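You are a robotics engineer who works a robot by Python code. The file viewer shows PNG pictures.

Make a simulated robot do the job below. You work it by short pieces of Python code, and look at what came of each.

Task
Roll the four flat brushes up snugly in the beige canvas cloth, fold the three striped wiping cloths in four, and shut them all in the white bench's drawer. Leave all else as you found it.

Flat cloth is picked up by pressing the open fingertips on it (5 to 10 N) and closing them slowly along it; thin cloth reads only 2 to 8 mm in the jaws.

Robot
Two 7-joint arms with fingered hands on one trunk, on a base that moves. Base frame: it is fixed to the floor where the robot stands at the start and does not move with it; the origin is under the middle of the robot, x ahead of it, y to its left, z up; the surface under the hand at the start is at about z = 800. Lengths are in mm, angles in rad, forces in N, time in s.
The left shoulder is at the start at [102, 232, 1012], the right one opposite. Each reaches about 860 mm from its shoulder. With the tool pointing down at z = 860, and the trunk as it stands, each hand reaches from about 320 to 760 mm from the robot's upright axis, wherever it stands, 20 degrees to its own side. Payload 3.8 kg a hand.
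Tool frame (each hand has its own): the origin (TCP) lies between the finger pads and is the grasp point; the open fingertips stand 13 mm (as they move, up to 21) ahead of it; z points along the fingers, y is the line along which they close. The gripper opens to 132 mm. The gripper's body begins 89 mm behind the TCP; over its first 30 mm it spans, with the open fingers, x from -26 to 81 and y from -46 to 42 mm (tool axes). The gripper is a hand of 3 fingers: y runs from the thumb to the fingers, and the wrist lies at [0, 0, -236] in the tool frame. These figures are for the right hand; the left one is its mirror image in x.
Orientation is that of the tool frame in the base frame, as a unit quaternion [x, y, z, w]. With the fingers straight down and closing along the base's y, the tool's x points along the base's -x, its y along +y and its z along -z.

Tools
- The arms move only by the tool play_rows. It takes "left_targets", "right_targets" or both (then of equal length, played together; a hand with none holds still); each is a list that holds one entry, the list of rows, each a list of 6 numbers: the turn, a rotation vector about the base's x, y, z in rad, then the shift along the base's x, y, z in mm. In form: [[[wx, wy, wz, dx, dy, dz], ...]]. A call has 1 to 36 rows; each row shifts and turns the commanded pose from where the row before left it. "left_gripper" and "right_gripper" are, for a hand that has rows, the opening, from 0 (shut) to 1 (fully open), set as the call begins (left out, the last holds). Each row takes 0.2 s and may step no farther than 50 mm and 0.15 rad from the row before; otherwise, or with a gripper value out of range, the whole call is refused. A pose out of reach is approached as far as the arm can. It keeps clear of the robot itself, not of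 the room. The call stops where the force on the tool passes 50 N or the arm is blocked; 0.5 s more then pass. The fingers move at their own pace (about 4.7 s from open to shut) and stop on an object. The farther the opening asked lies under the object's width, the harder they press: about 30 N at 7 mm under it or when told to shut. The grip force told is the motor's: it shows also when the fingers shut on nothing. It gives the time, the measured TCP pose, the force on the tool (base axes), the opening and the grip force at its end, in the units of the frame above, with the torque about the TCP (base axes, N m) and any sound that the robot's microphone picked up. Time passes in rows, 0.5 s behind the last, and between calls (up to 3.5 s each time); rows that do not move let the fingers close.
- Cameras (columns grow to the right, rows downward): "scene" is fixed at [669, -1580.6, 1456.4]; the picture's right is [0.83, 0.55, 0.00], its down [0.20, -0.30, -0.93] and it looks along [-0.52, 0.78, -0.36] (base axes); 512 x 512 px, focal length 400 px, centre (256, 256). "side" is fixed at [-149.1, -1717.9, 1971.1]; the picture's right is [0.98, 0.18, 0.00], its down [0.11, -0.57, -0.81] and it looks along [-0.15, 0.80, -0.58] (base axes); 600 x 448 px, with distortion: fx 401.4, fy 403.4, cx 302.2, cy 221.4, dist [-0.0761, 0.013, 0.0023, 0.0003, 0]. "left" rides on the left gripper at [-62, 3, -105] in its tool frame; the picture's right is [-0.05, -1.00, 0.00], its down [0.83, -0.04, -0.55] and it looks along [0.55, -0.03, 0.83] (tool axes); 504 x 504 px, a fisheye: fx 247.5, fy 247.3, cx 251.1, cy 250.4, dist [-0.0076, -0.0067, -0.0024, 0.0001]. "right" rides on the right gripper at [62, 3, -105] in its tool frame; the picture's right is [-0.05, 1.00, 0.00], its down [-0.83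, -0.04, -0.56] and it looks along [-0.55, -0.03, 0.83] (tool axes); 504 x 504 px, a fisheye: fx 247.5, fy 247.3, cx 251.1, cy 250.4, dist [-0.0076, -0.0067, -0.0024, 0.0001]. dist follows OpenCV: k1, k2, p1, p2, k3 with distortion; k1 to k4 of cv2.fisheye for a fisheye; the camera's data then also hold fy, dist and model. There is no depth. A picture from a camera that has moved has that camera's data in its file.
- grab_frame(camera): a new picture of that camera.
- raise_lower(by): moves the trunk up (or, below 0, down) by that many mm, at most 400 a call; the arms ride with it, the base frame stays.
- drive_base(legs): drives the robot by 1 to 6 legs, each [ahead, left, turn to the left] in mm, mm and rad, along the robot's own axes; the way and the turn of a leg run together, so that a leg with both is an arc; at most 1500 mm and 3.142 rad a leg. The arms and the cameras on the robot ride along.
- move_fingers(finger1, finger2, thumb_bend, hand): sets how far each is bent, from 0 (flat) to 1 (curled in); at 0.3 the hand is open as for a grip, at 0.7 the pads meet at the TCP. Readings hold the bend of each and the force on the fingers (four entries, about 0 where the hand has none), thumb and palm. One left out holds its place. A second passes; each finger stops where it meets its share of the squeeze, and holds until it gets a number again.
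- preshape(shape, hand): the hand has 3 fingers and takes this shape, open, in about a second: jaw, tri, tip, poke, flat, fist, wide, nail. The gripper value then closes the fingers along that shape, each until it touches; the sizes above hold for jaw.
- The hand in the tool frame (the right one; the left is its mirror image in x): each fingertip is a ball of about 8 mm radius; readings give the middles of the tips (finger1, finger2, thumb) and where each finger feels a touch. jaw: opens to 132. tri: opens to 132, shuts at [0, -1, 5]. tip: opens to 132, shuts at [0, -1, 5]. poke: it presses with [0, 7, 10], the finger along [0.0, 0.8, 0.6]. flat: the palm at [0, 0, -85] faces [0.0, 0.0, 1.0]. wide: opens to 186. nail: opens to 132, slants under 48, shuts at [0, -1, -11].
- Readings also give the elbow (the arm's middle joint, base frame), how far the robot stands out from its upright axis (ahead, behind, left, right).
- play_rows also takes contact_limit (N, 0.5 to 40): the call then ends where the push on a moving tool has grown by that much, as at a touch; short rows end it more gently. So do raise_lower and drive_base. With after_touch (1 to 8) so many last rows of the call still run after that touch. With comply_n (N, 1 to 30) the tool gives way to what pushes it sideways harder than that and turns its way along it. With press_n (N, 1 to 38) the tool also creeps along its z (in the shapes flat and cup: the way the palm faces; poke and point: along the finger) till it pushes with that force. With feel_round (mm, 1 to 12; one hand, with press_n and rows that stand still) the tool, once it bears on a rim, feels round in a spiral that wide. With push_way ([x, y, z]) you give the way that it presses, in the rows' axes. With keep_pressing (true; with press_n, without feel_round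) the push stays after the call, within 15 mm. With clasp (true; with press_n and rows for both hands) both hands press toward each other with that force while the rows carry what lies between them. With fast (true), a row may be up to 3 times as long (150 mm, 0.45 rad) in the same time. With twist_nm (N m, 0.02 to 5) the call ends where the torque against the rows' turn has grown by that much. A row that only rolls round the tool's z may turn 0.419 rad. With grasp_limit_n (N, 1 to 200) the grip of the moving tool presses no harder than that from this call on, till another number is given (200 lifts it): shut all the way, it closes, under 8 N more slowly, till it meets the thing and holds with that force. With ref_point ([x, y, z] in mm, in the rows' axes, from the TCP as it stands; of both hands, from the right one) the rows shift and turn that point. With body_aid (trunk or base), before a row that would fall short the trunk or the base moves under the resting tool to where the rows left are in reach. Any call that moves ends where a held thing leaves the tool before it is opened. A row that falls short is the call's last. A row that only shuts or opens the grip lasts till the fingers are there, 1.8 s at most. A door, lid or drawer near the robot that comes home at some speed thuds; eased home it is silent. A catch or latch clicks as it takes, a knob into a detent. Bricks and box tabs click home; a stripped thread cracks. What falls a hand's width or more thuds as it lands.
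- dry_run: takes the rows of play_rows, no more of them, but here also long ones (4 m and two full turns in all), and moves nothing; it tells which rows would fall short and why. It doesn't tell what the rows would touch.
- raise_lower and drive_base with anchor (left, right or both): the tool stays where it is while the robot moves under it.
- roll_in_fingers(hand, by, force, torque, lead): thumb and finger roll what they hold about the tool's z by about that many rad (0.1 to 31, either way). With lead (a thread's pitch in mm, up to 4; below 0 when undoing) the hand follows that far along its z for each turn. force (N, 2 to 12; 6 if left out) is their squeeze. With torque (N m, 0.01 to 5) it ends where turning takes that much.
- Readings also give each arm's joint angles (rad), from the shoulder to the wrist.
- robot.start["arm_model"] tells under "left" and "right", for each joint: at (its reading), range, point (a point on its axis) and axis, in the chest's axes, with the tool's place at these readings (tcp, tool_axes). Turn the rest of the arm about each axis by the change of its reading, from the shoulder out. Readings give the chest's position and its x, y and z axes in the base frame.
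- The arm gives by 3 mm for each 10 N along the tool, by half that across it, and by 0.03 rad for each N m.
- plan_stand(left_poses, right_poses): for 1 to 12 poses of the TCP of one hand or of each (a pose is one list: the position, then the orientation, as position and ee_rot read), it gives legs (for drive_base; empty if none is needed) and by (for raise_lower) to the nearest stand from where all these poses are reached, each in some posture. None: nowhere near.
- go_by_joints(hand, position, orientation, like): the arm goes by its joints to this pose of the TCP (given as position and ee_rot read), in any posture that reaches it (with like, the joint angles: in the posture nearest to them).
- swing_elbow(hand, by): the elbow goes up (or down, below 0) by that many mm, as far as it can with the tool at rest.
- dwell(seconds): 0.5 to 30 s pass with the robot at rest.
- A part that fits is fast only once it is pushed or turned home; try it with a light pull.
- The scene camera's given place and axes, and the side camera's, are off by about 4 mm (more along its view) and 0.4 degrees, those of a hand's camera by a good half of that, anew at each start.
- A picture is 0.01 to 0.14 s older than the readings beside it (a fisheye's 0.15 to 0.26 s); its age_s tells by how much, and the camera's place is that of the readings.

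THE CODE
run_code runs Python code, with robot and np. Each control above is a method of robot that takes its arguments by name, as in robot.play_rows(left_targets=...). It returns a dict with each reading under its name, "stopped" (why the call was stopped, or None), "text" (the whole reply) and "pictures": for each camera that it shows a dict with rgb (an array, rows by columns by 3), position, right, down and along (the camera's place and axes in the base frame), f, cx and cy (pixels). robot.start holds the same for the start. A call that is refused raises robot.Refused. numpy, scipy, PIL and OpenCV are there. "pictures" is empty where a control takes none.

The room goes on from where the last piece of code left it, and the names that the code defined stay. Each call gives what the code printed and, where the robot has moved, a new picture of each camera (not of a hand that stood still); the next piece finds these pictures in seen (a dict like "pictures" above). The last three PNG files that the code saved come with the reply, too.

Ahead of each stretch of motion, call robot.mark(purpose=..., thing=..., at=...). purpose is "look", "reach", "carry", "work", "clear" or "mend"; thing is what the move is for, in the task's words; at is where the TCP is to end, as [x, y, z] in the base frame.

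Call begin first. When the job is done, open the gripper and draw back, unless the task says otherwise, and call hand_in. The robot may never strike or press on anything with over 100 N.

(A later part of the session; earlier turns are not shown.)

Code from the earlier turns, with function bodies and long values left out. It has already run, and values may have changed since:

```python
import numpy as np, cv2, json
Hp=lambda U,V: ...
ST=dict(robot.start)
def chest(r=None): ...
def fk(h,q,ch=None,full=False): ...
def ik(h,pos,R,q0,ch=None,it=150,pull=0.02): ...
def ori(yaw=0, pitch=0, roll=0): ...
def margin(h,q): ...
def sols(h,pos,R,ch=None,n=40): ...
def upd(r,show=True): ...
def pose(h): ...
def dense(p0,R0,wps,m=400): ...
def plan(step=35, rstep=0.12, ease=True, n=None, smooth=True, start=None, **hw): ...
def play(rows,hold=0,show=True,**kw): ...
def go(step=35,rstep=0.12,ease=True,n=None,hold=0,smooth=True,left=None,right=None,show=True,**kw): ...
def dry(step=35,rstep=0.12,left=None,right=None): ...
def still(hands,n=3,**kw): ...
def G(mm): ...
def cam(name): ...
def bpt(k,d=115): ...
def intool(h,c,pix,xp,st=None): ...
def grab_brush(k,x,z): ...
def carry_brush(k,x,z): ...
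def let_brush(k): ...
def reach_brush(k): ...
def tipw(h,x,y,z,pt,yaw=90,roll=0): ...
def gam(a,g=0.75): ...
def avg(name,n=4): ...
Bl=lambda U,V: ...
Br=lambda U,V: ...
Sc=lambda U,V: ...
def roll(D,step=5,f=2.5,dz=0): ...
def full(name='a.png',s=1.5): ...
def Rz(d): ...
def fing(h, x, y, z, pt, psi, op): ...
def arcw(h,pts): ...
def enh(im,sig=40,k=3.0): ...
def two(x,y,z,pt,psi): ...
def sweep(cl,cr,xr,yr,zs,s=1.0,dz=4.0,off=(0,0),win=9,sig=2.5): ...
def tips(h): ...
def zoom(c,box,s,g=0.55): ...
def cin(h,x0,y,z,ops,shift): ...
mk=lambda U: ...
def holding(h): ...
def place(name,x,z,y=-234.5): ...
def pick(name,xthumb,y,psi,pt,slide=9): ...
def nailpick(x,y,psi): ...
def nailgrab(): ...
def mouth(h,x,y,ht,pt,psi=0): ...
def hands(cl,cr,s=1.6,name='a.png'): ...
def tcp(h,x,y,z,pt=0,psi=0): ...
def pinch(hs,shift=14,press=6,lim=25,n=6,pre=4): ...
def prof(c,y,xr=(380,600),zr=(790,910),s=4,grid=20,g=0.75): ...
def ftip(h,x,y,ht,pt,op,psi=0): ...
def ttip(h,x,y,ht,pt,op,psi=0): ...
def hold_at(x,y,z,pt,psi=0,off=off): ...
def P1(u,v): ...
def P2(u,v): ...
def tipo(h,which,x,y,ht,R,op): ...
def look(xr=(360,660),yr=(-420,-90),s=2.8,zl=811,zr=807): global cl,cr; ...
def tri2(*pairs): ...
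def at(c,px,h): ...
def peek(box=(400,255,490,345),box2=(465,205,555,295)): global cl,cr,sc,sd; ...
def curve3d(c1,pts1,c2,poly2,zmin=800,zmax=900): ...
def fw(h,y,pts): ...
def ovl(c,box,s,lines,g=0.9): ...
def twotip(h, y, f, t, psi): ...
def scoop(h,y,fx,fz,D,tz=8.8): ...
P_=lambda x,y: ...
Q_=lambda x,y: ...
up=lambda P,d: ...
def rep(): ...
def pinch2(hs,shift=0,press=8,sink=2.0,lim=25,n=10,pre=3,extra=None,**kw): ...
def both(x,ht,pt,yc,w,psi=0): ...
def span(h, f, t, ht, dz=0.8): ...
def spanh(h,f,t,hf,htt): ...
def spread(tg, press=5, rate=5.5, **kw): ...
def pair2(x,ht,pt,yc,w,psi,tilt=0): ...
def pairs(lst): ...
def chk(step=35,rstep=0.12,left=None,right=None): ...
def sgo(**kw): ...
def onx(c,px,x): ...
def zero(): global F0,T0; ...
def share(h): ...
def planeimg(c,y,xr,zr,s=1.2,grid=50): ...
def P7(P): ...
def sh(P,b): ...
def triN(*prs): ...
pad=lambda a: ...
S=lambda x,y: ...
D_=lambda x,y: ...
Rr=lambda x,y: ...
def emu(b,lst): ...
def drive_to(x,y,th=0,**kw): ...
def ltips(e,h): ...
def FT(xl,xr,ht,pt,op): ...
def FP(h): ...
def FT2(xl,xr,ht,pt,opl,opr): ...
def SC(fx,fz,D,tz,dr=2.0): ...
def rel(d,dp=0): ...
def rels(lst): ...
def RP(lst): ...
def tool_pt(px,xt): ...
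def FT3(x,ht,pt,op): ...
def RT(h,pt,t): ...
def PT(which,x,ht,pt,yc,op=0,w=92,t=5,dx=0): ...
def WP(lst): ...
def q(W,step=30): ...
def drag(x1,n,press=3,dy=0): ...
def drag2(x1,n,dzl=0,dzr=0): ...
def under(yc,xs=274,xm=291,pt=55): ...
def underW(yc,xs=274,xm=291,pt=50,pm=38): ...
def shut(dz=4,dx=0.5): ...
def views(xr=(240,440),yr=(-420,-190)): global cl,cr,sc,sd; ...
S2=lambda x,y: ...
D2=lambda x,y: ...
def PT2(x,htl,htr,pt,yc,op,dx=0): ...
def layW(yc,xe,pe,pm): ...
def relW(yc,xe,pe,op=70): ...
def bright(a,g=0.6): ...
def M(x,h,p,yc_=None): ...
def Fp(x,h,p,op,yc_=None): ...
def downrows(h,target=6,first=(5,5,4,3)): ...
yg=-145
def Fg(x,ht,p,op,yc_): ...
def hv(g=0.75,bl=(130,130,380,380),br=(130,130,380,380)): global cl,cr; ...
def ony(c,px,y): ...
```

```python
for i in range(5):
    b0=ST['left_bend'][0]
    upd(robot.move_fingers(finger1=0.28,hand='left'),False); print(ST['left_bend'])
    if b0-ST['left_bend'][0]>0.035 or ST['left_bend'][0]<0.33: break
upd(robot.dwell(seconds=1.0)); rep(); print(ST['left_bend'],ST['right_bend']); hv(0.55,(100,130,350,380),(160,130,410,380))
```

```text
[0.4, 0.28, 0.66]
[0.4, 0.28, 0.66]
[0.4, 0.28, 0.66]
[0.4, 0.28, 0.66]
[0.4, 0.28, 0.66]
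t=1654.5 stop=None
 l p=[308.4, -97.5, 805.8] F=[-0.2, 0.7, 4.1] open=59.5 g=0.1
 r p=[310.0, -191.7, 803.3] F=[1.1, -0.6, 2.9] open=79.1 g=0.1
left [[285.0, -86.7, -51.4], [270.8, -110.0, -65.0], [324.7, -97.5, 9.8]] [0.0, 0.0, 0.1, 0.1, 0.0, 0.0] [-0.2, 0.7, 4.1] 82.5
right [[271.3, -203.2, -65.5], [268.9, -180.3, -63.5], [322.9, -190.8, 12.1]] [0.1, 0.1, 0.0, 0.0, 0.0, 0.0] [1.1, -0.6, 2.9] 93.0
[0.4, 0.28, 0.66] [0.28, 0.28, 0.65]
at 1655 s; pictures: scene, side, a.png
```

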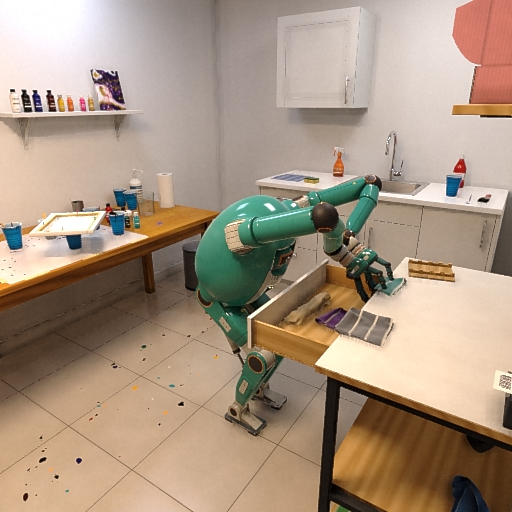

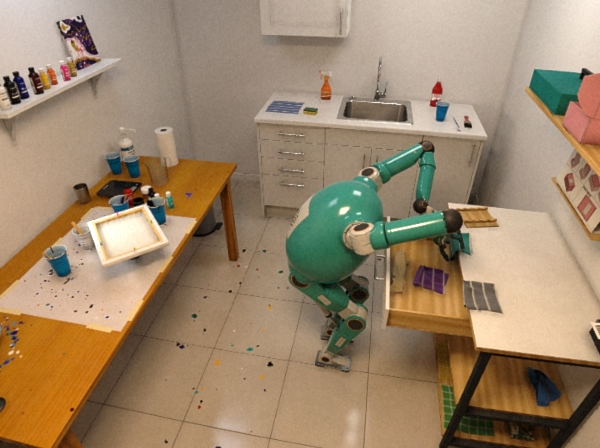

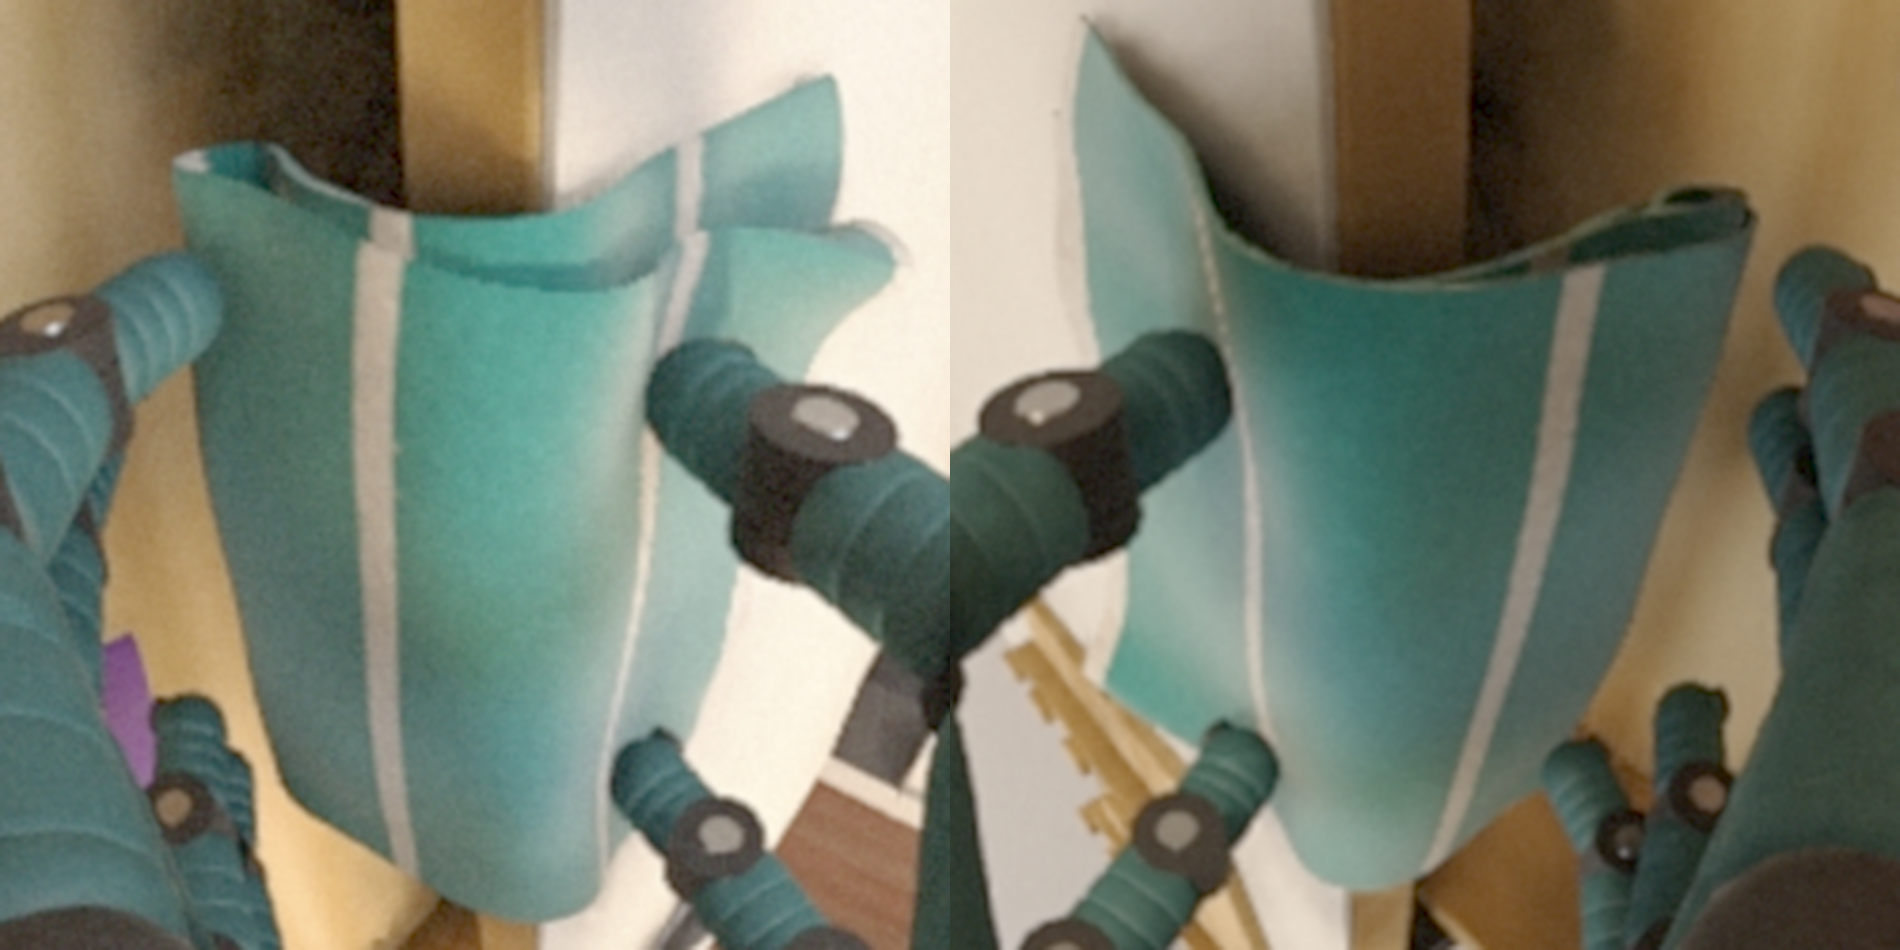

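```python
robot.mark(purpose='mend',thing='green striped wiping cloth',at=[350,-192,803])
rl=np.zeros((4,6)); rl[:,3]=14/4; rr=rl.copy(); rr[:,5]=-0.8/4
play({'left':rl,'right':rr}); rep()
upd(robot.move_fingers(finger1=0.26,hand='left'),False); print(ST['left_bend'])
hv(0.55,(100,130,350,380),(160,130,410,380))
```

```text
t=1655.8 stop=None
 l p=[322.1, -98.0, 806.2] F=[-0.9, 0.5, 4.6] open=60.9 g=0.1
 r p=[322.4, -191.2, 803.4] F=[-1.9, -0.7, 6.2] open=76.8 g=0.0
left [[298.0, -87.3, -53.0], [284.5, -110.5, -64.6], [337.0, -97.8, 10.4]] [0.0, 0.0, 0.1, 0.1, 0.0, 0.0] [-0.9, 0.5, 4.6] 83.0
right [[284.0, -202.7, -65.5], [281.5, -179.8, -63.5], [334.0, -190.1, 11.2]] [0.0, 0.0, 0.0, 0.0, 0.0, 0.0] [-1.9, -0.7, 6.2] 91.5
[0.34, 0.28, 0.66]
at 1657 s; pictures: scene, right, left, side, a.png
```

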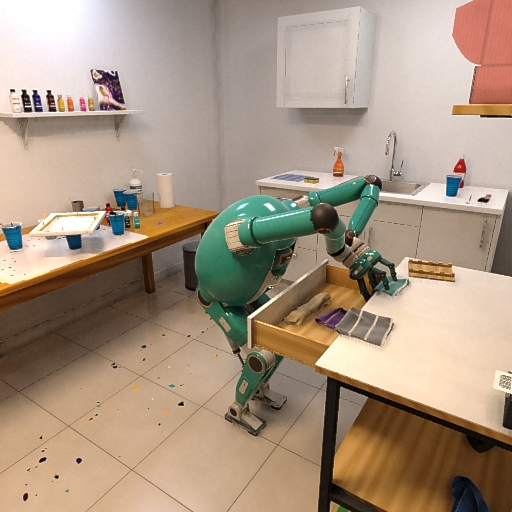

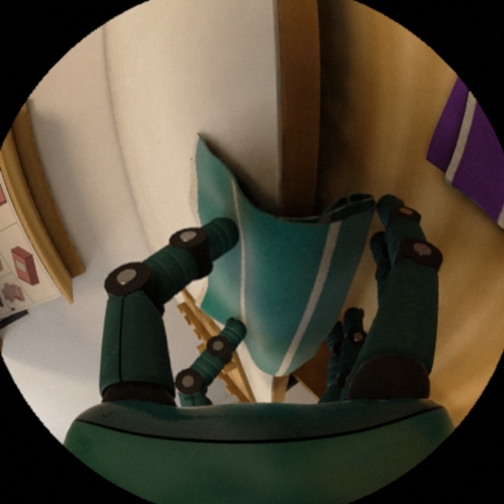

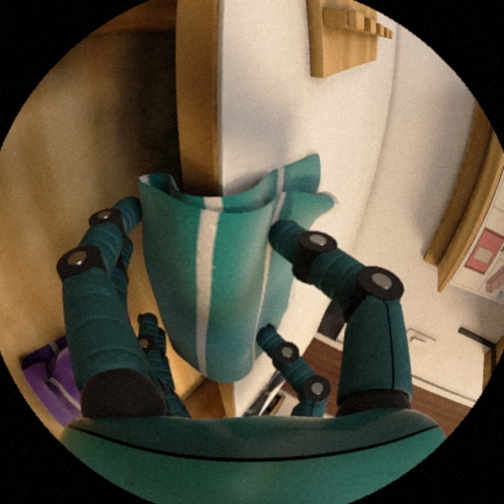

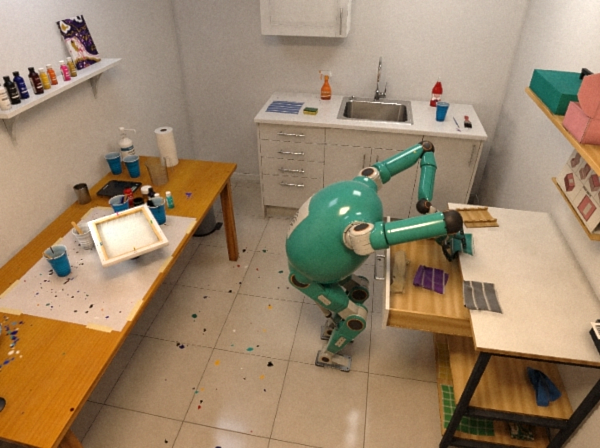

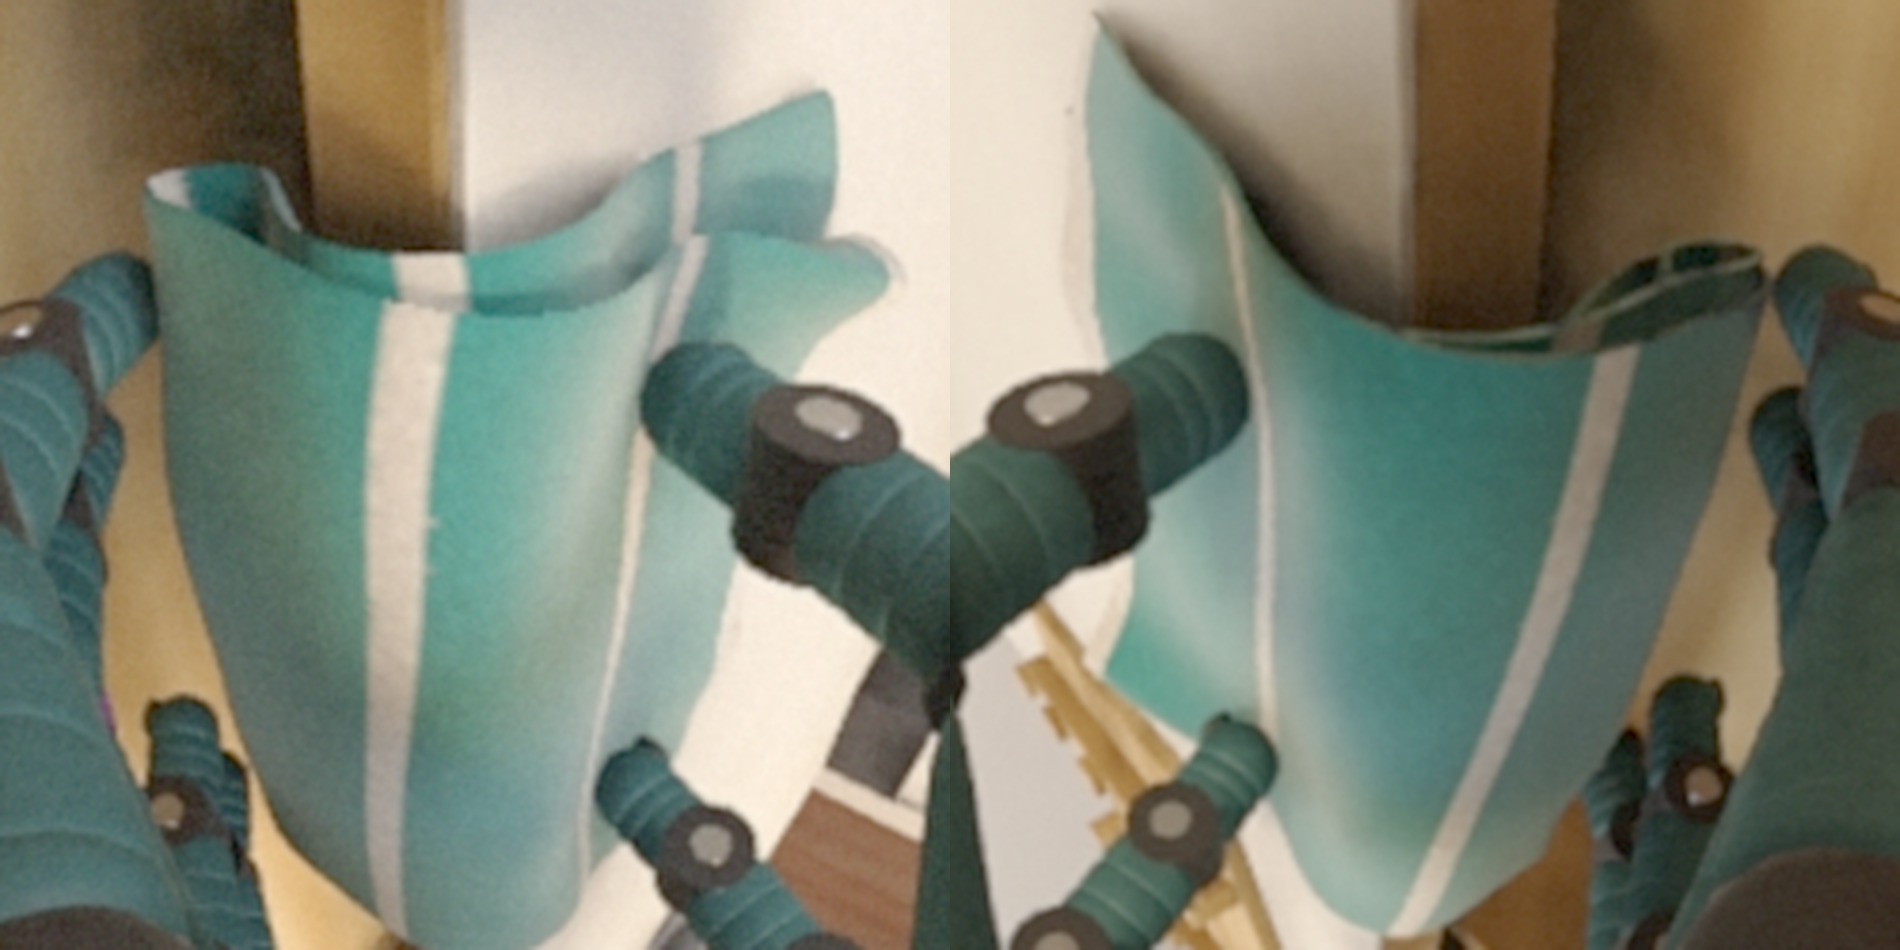

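```python
w=np.array([.5,1,1,1,1,1,.7,.35]); w/=w.sum()
rl=np.zeros((8,6)); rl[:,3]=25*w; rr=np.zeros((8,6)); rr[:,3]=28*w; rr[:,5]=0.5*w
play({'left':rl,'right':rr}); rep(); print(ST['left_bend'],ST['right_bend'])
hv(0.55,(100,130,390,420),(120,130,410,420))
```

```text
t=1659.2 stop=None
 l p=[346.0, -98.2, 807.1] F=[-2.4, 0.6, 6.1] open=75.3 g=0.0
 r p=[350.4, -191.6, 804.0] F=[-1.9, -0.9, 4.9] open=76.7 g=0.0
left [[310.1, -86.9, -65.0], [308.3, -110.8, -63.6], [359.6, -98.3, 10.2]] [0.0, 0.0, 0.1, 0.0, 0.0, 0.0] [-2.4, 0.6, 6.1] 89.9
right [[311.7, -203.1, -64.8], [309.3, -180.2, -62.8], [362.0, -190.6, 11.8]] [0.0, 0.1, 0.1, 0.0, 0.0, 0.0] [-1.9, -0.9, 4.9] 91.5
[0.29, 0.28, 0.67] [0.28, 0.28, 0.65]
at 1659 s; pictures: scene, right, left, side, a.png
```

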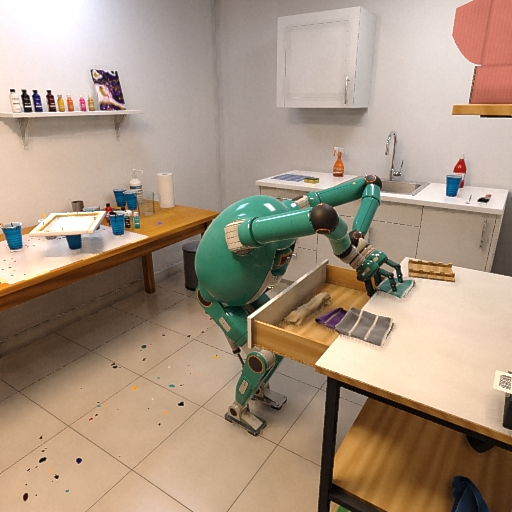

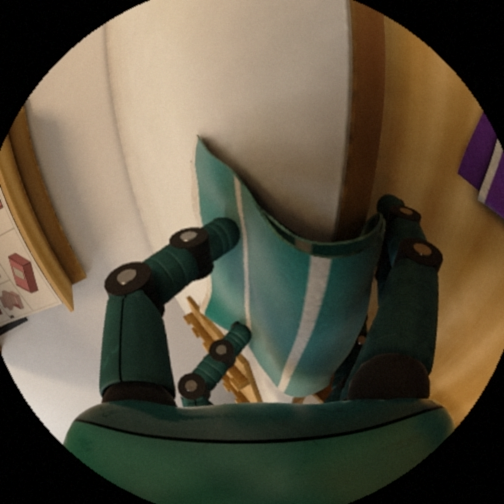

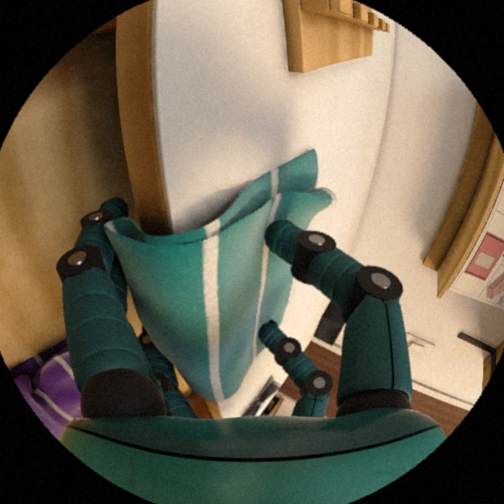

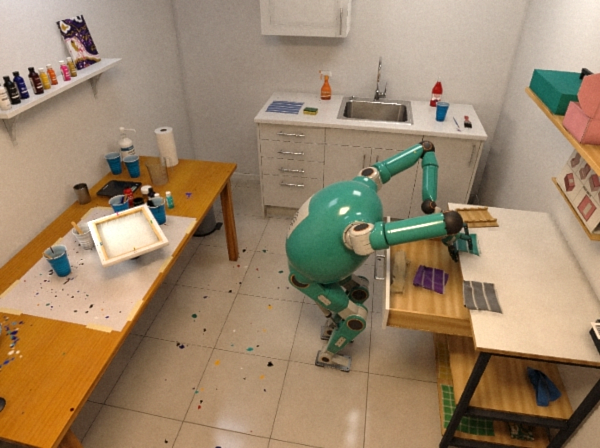

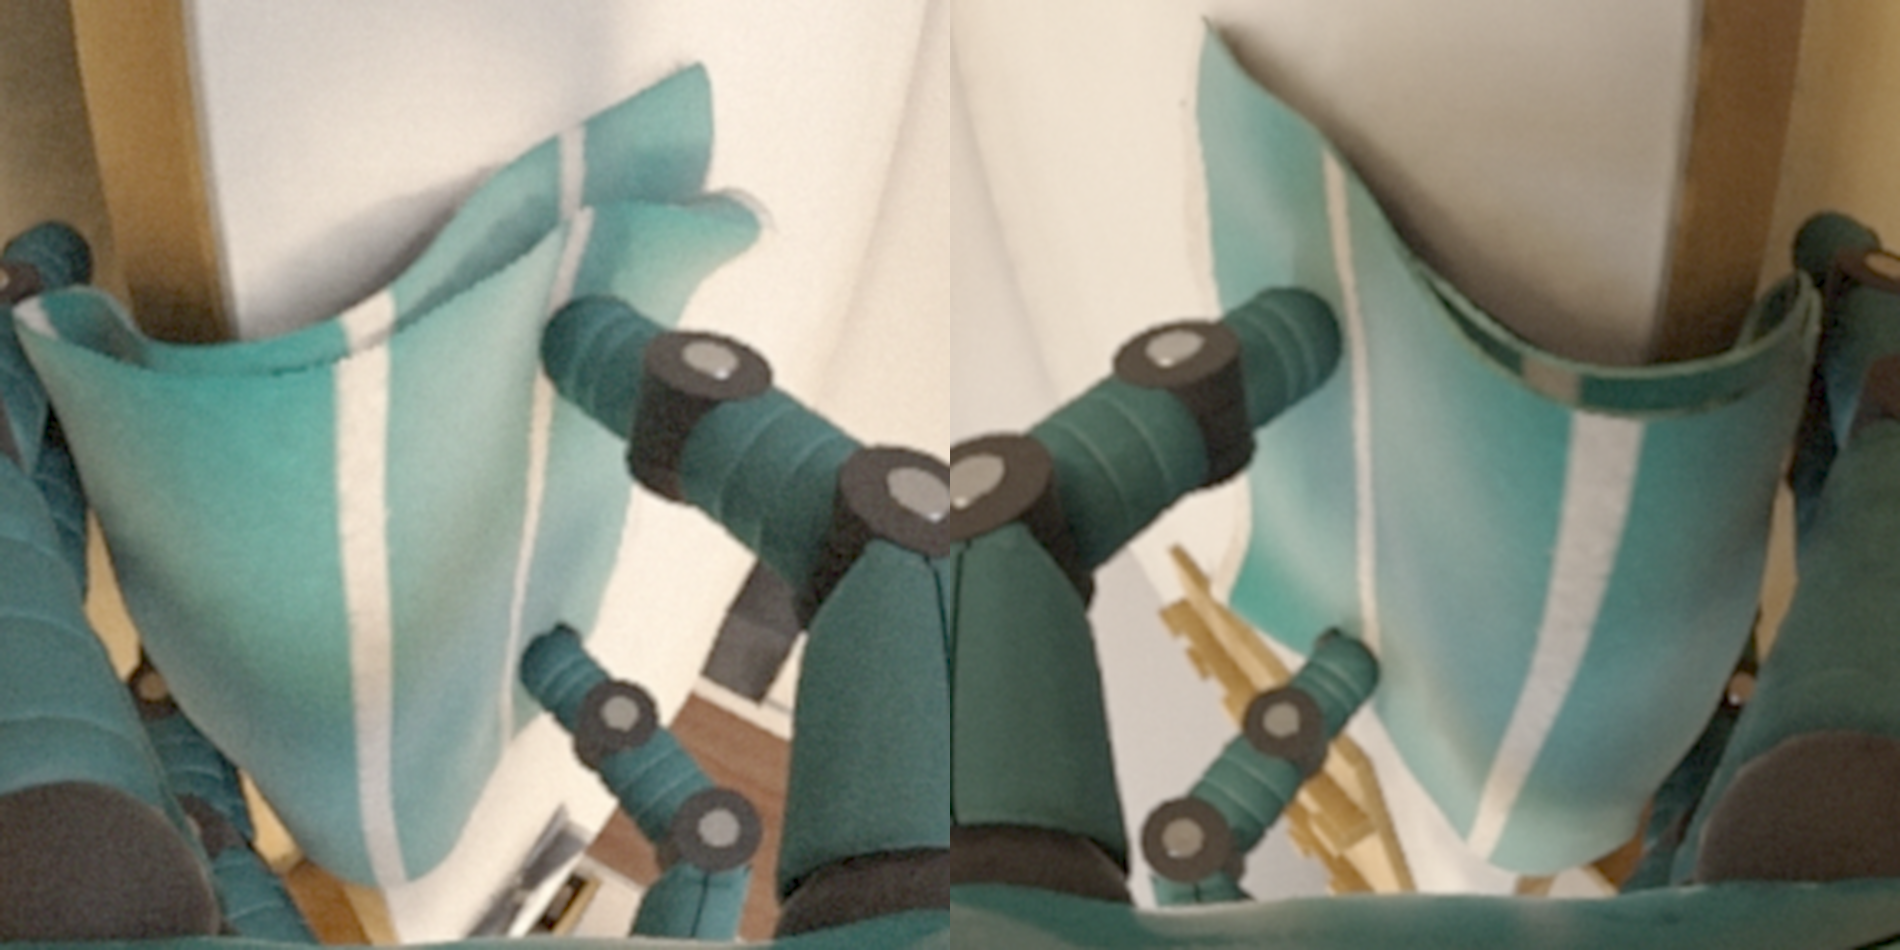

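```python
W=[Fg(290,-38,55,84,yg)]
robot.mark(purpose='reach',thing='green striped wiping cloth',at=[296,-192,819])
sgo(**WP(W),n=11,left_gripper=G(84),right_gripper=G(84),grasp_limit_n=25); rep(); print(ST['left_bend'],ST['right_bend'])
hv(0.55,(100,130,390,420),(120,130,410,420))
```

```text
t=1661.8 stop=None
 l p=[313.2, -96.3, 809.6] F=[0.3, 0.4, 0.5] open=84.7 g=0.1
 r p=[315.9, -193.2, 806.5] F=[0.3, -0.8, -0.4] open=85.3 g=0.1
left [[293.4, -84.8, -41.9], [290.0, -109.0, -39.9], [349.1, -96.2, 44.0]] [0.1, 0.0, 0.1, 0.0, 0.0, 0.0] [0.3, 0.4, 0.5] 102.5
right [[293.0, -204.7, -41.7], [290.3, -180.7, -39.4], [347.8, -192.8, 43.1]] [0.1, 0.0, 0.0, 0.1, 0.1, 0.1] [0.3, -0.8, -0.4] 100.7
[0.45, 0.45, 0.44] [0.44, 0.45, 0.44]
at 1662 s; pictures: scene, right, left, side, a.png
```

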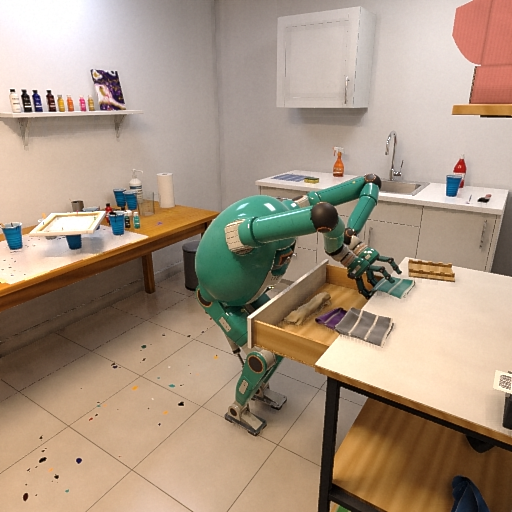

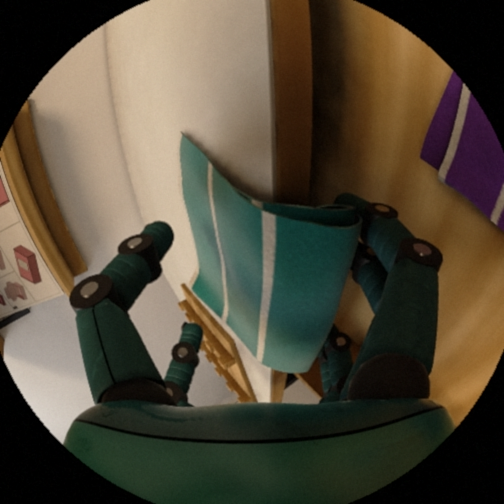

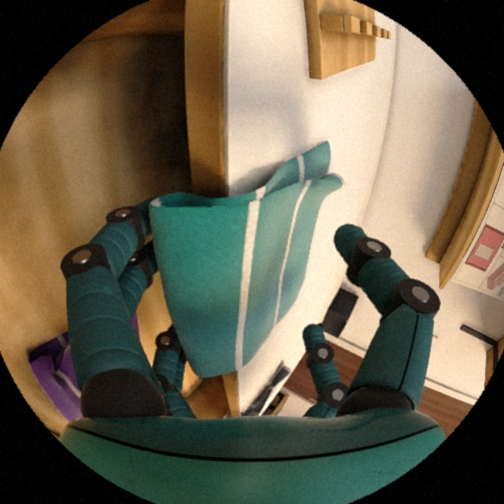

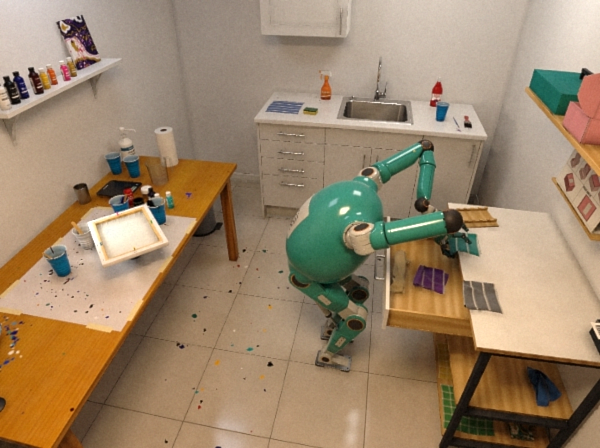

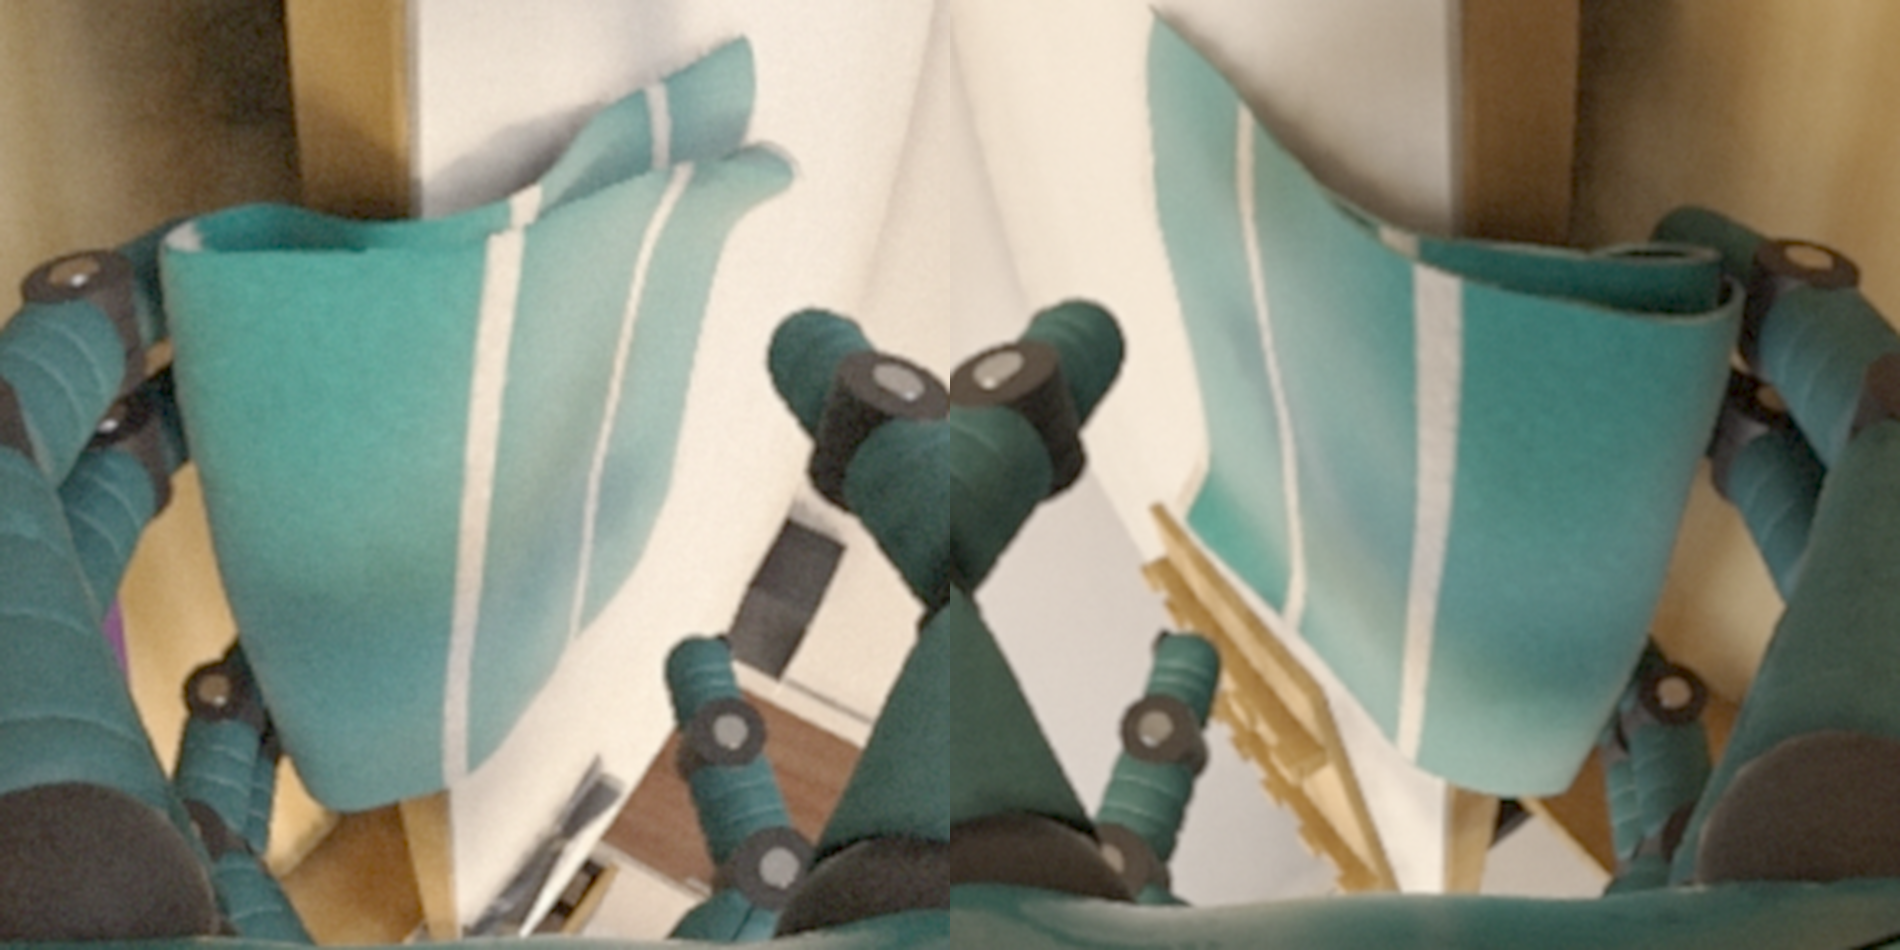

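```python
W=[Fg(289,-7,55,38,yg)]
sgo(**WP(W),n=8,ease=False,left_gripper=G(38),right_gripper=G(38)); rep()
hv(0.55)
```

```text
t=1663.9 stop=None
 l p=[297.7, -99.0, 824.5] F=[0.3, -0.1, 0.6] open=37.2 g=0.2
 r p=[300.6, -192.4, 821.2] F=[0.3, -0.9, -0.1] open=38.2 g=0.0
left [[289.9, -87.0, -7.6], [288.5, -111.0, -6.4], [320.2, -99.3, 38.9]] [0.1, 0.1, 0.1, 0.0, 0.0, 0.0] [0.3, -0.1, 0.6] 55.4
right [[290.4, -203.8, -6.6], [289.0, -179.8, -6.7], [319.8, -191.5, 39.1]] [0.1, 0.0, 0.0, 0.1, 0.1, 0.0] [0.3, -0.9, -0.1] 54.8
at 1664 s; pictures: scene, right, left, side, a.png
```

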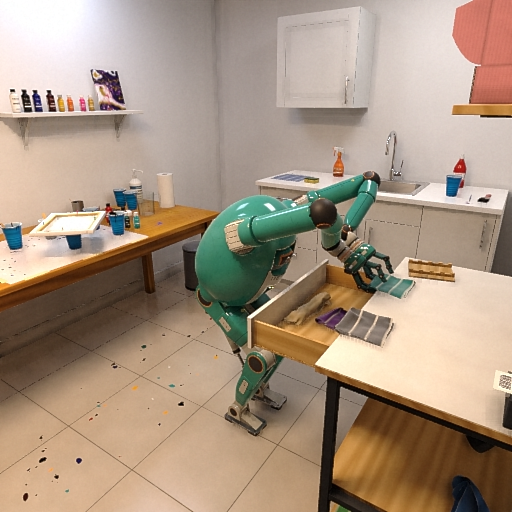

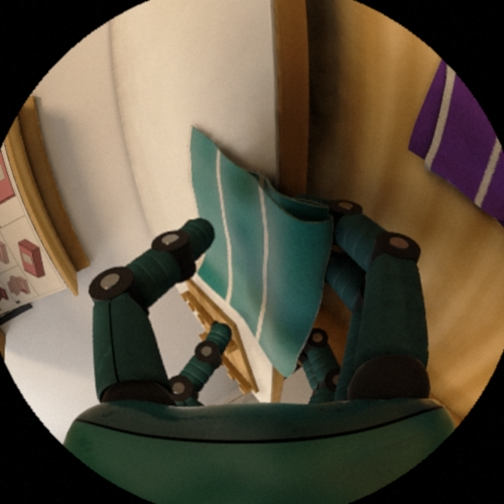

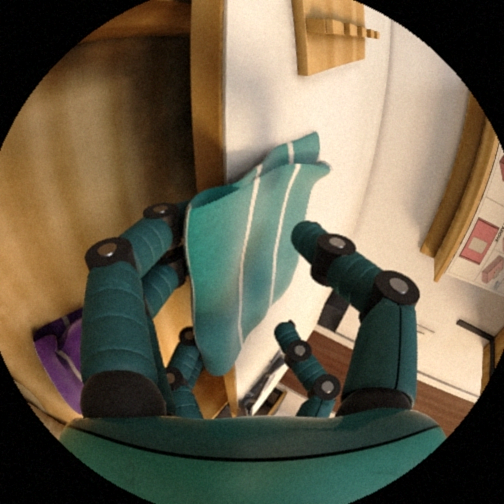

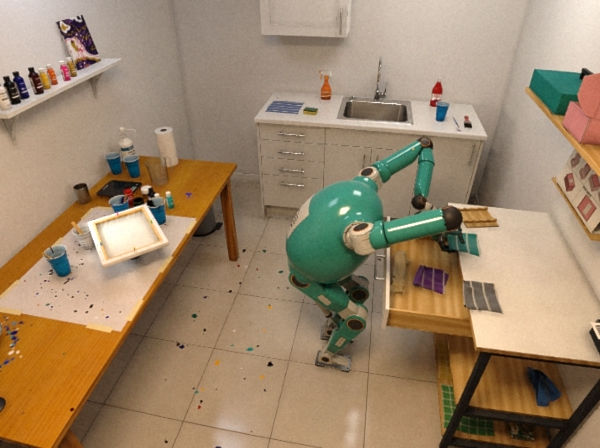

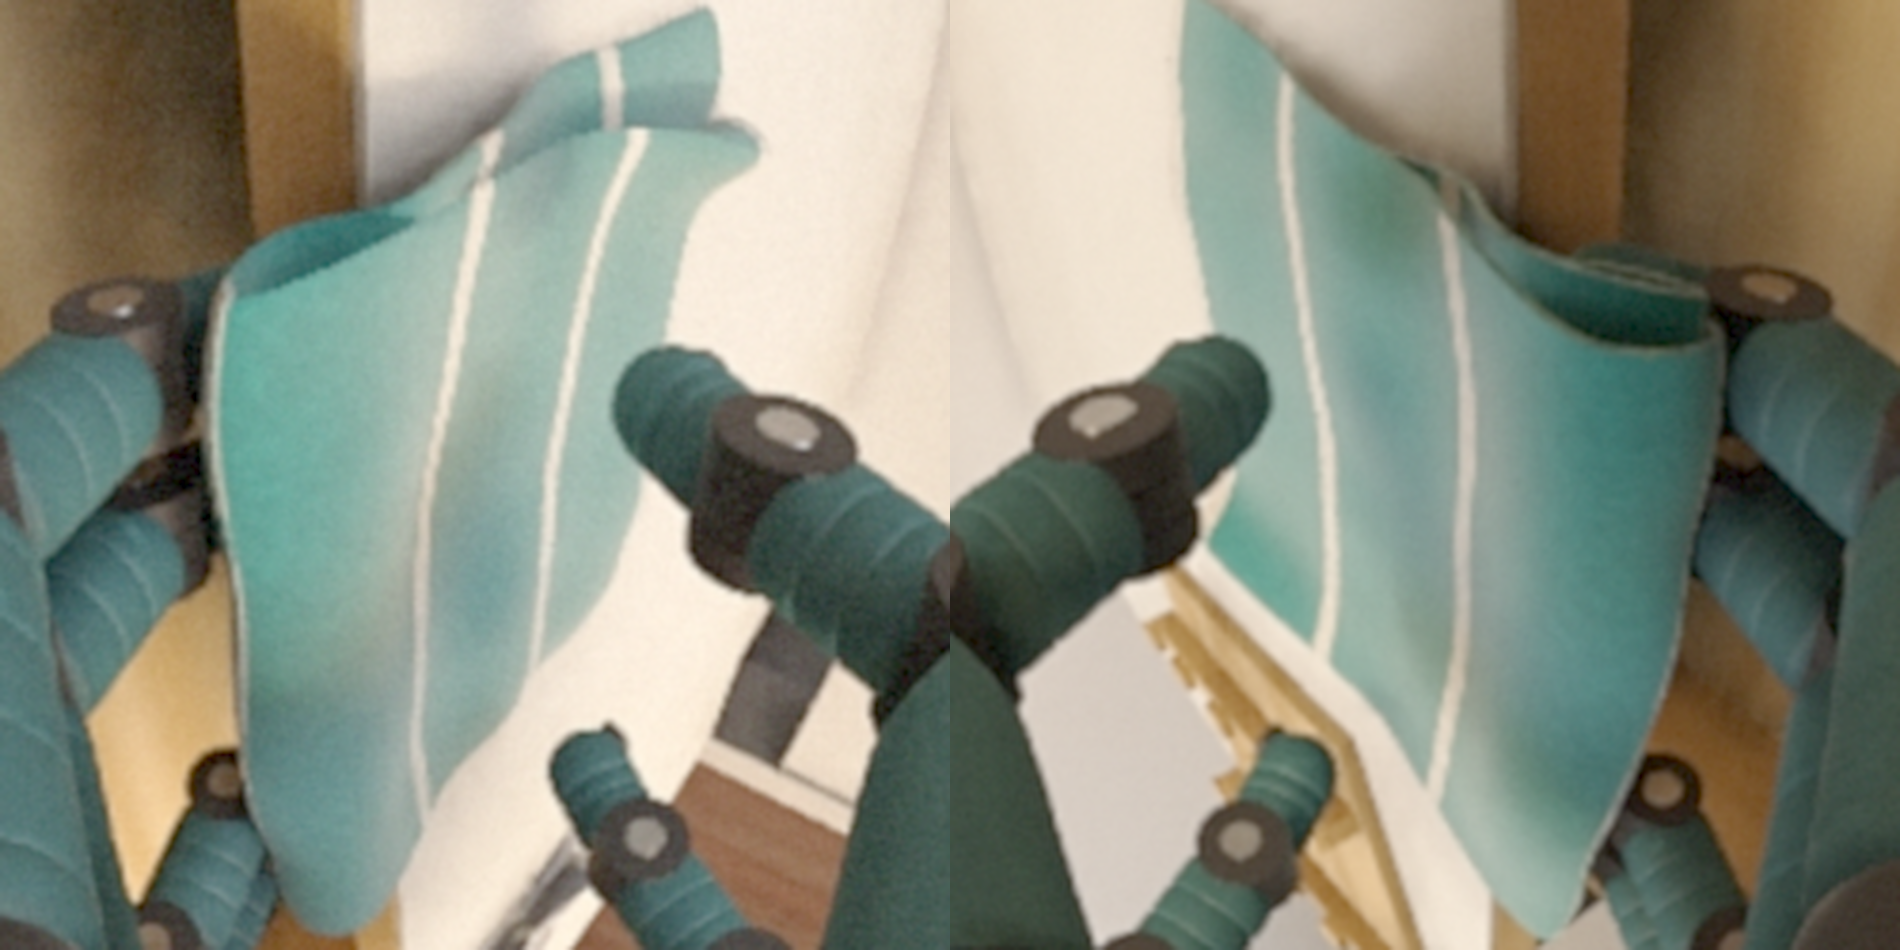

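```python
r=np.zeros((11,6)); r[:6,3]=-7/6; r[:6,5]=-3/6
play({'left':r,'right':r},left_gripper=0,right_gripper=0,grasp_limit_n=25); rep(); hv(0.55)
```

```text
t=1666.7 stop=None
 l p=[290.7, -98.6, 822.3] F=[0.4, -1.0, 1.7] open=0.0 g=25.0
 r p=[293.5, -191.6, 818.1] F=[0.1, 0.5, -0.2] open=0.0 g=7.6
left [[296.4, -87.5, 6.1], [294.8, -111.6, 8.7], [302.4, -99.5, 19.7]] [0.0, 0.0, 0.0, 0.1, 0.1, 0.0] [0.4, -1.0, 1.7] 14.0
right [[297.0, -202.5, 6.1], [296.6, -179.0, 9.1], [306.0, -190.9, 22.7]] [0.0, 0.1, 0.1, 0.1, 0.0, 0.0] [0.1, 0.5, -0.2] 17.6
at 1667 s; pictures: scene, right, left, side, a.png
```

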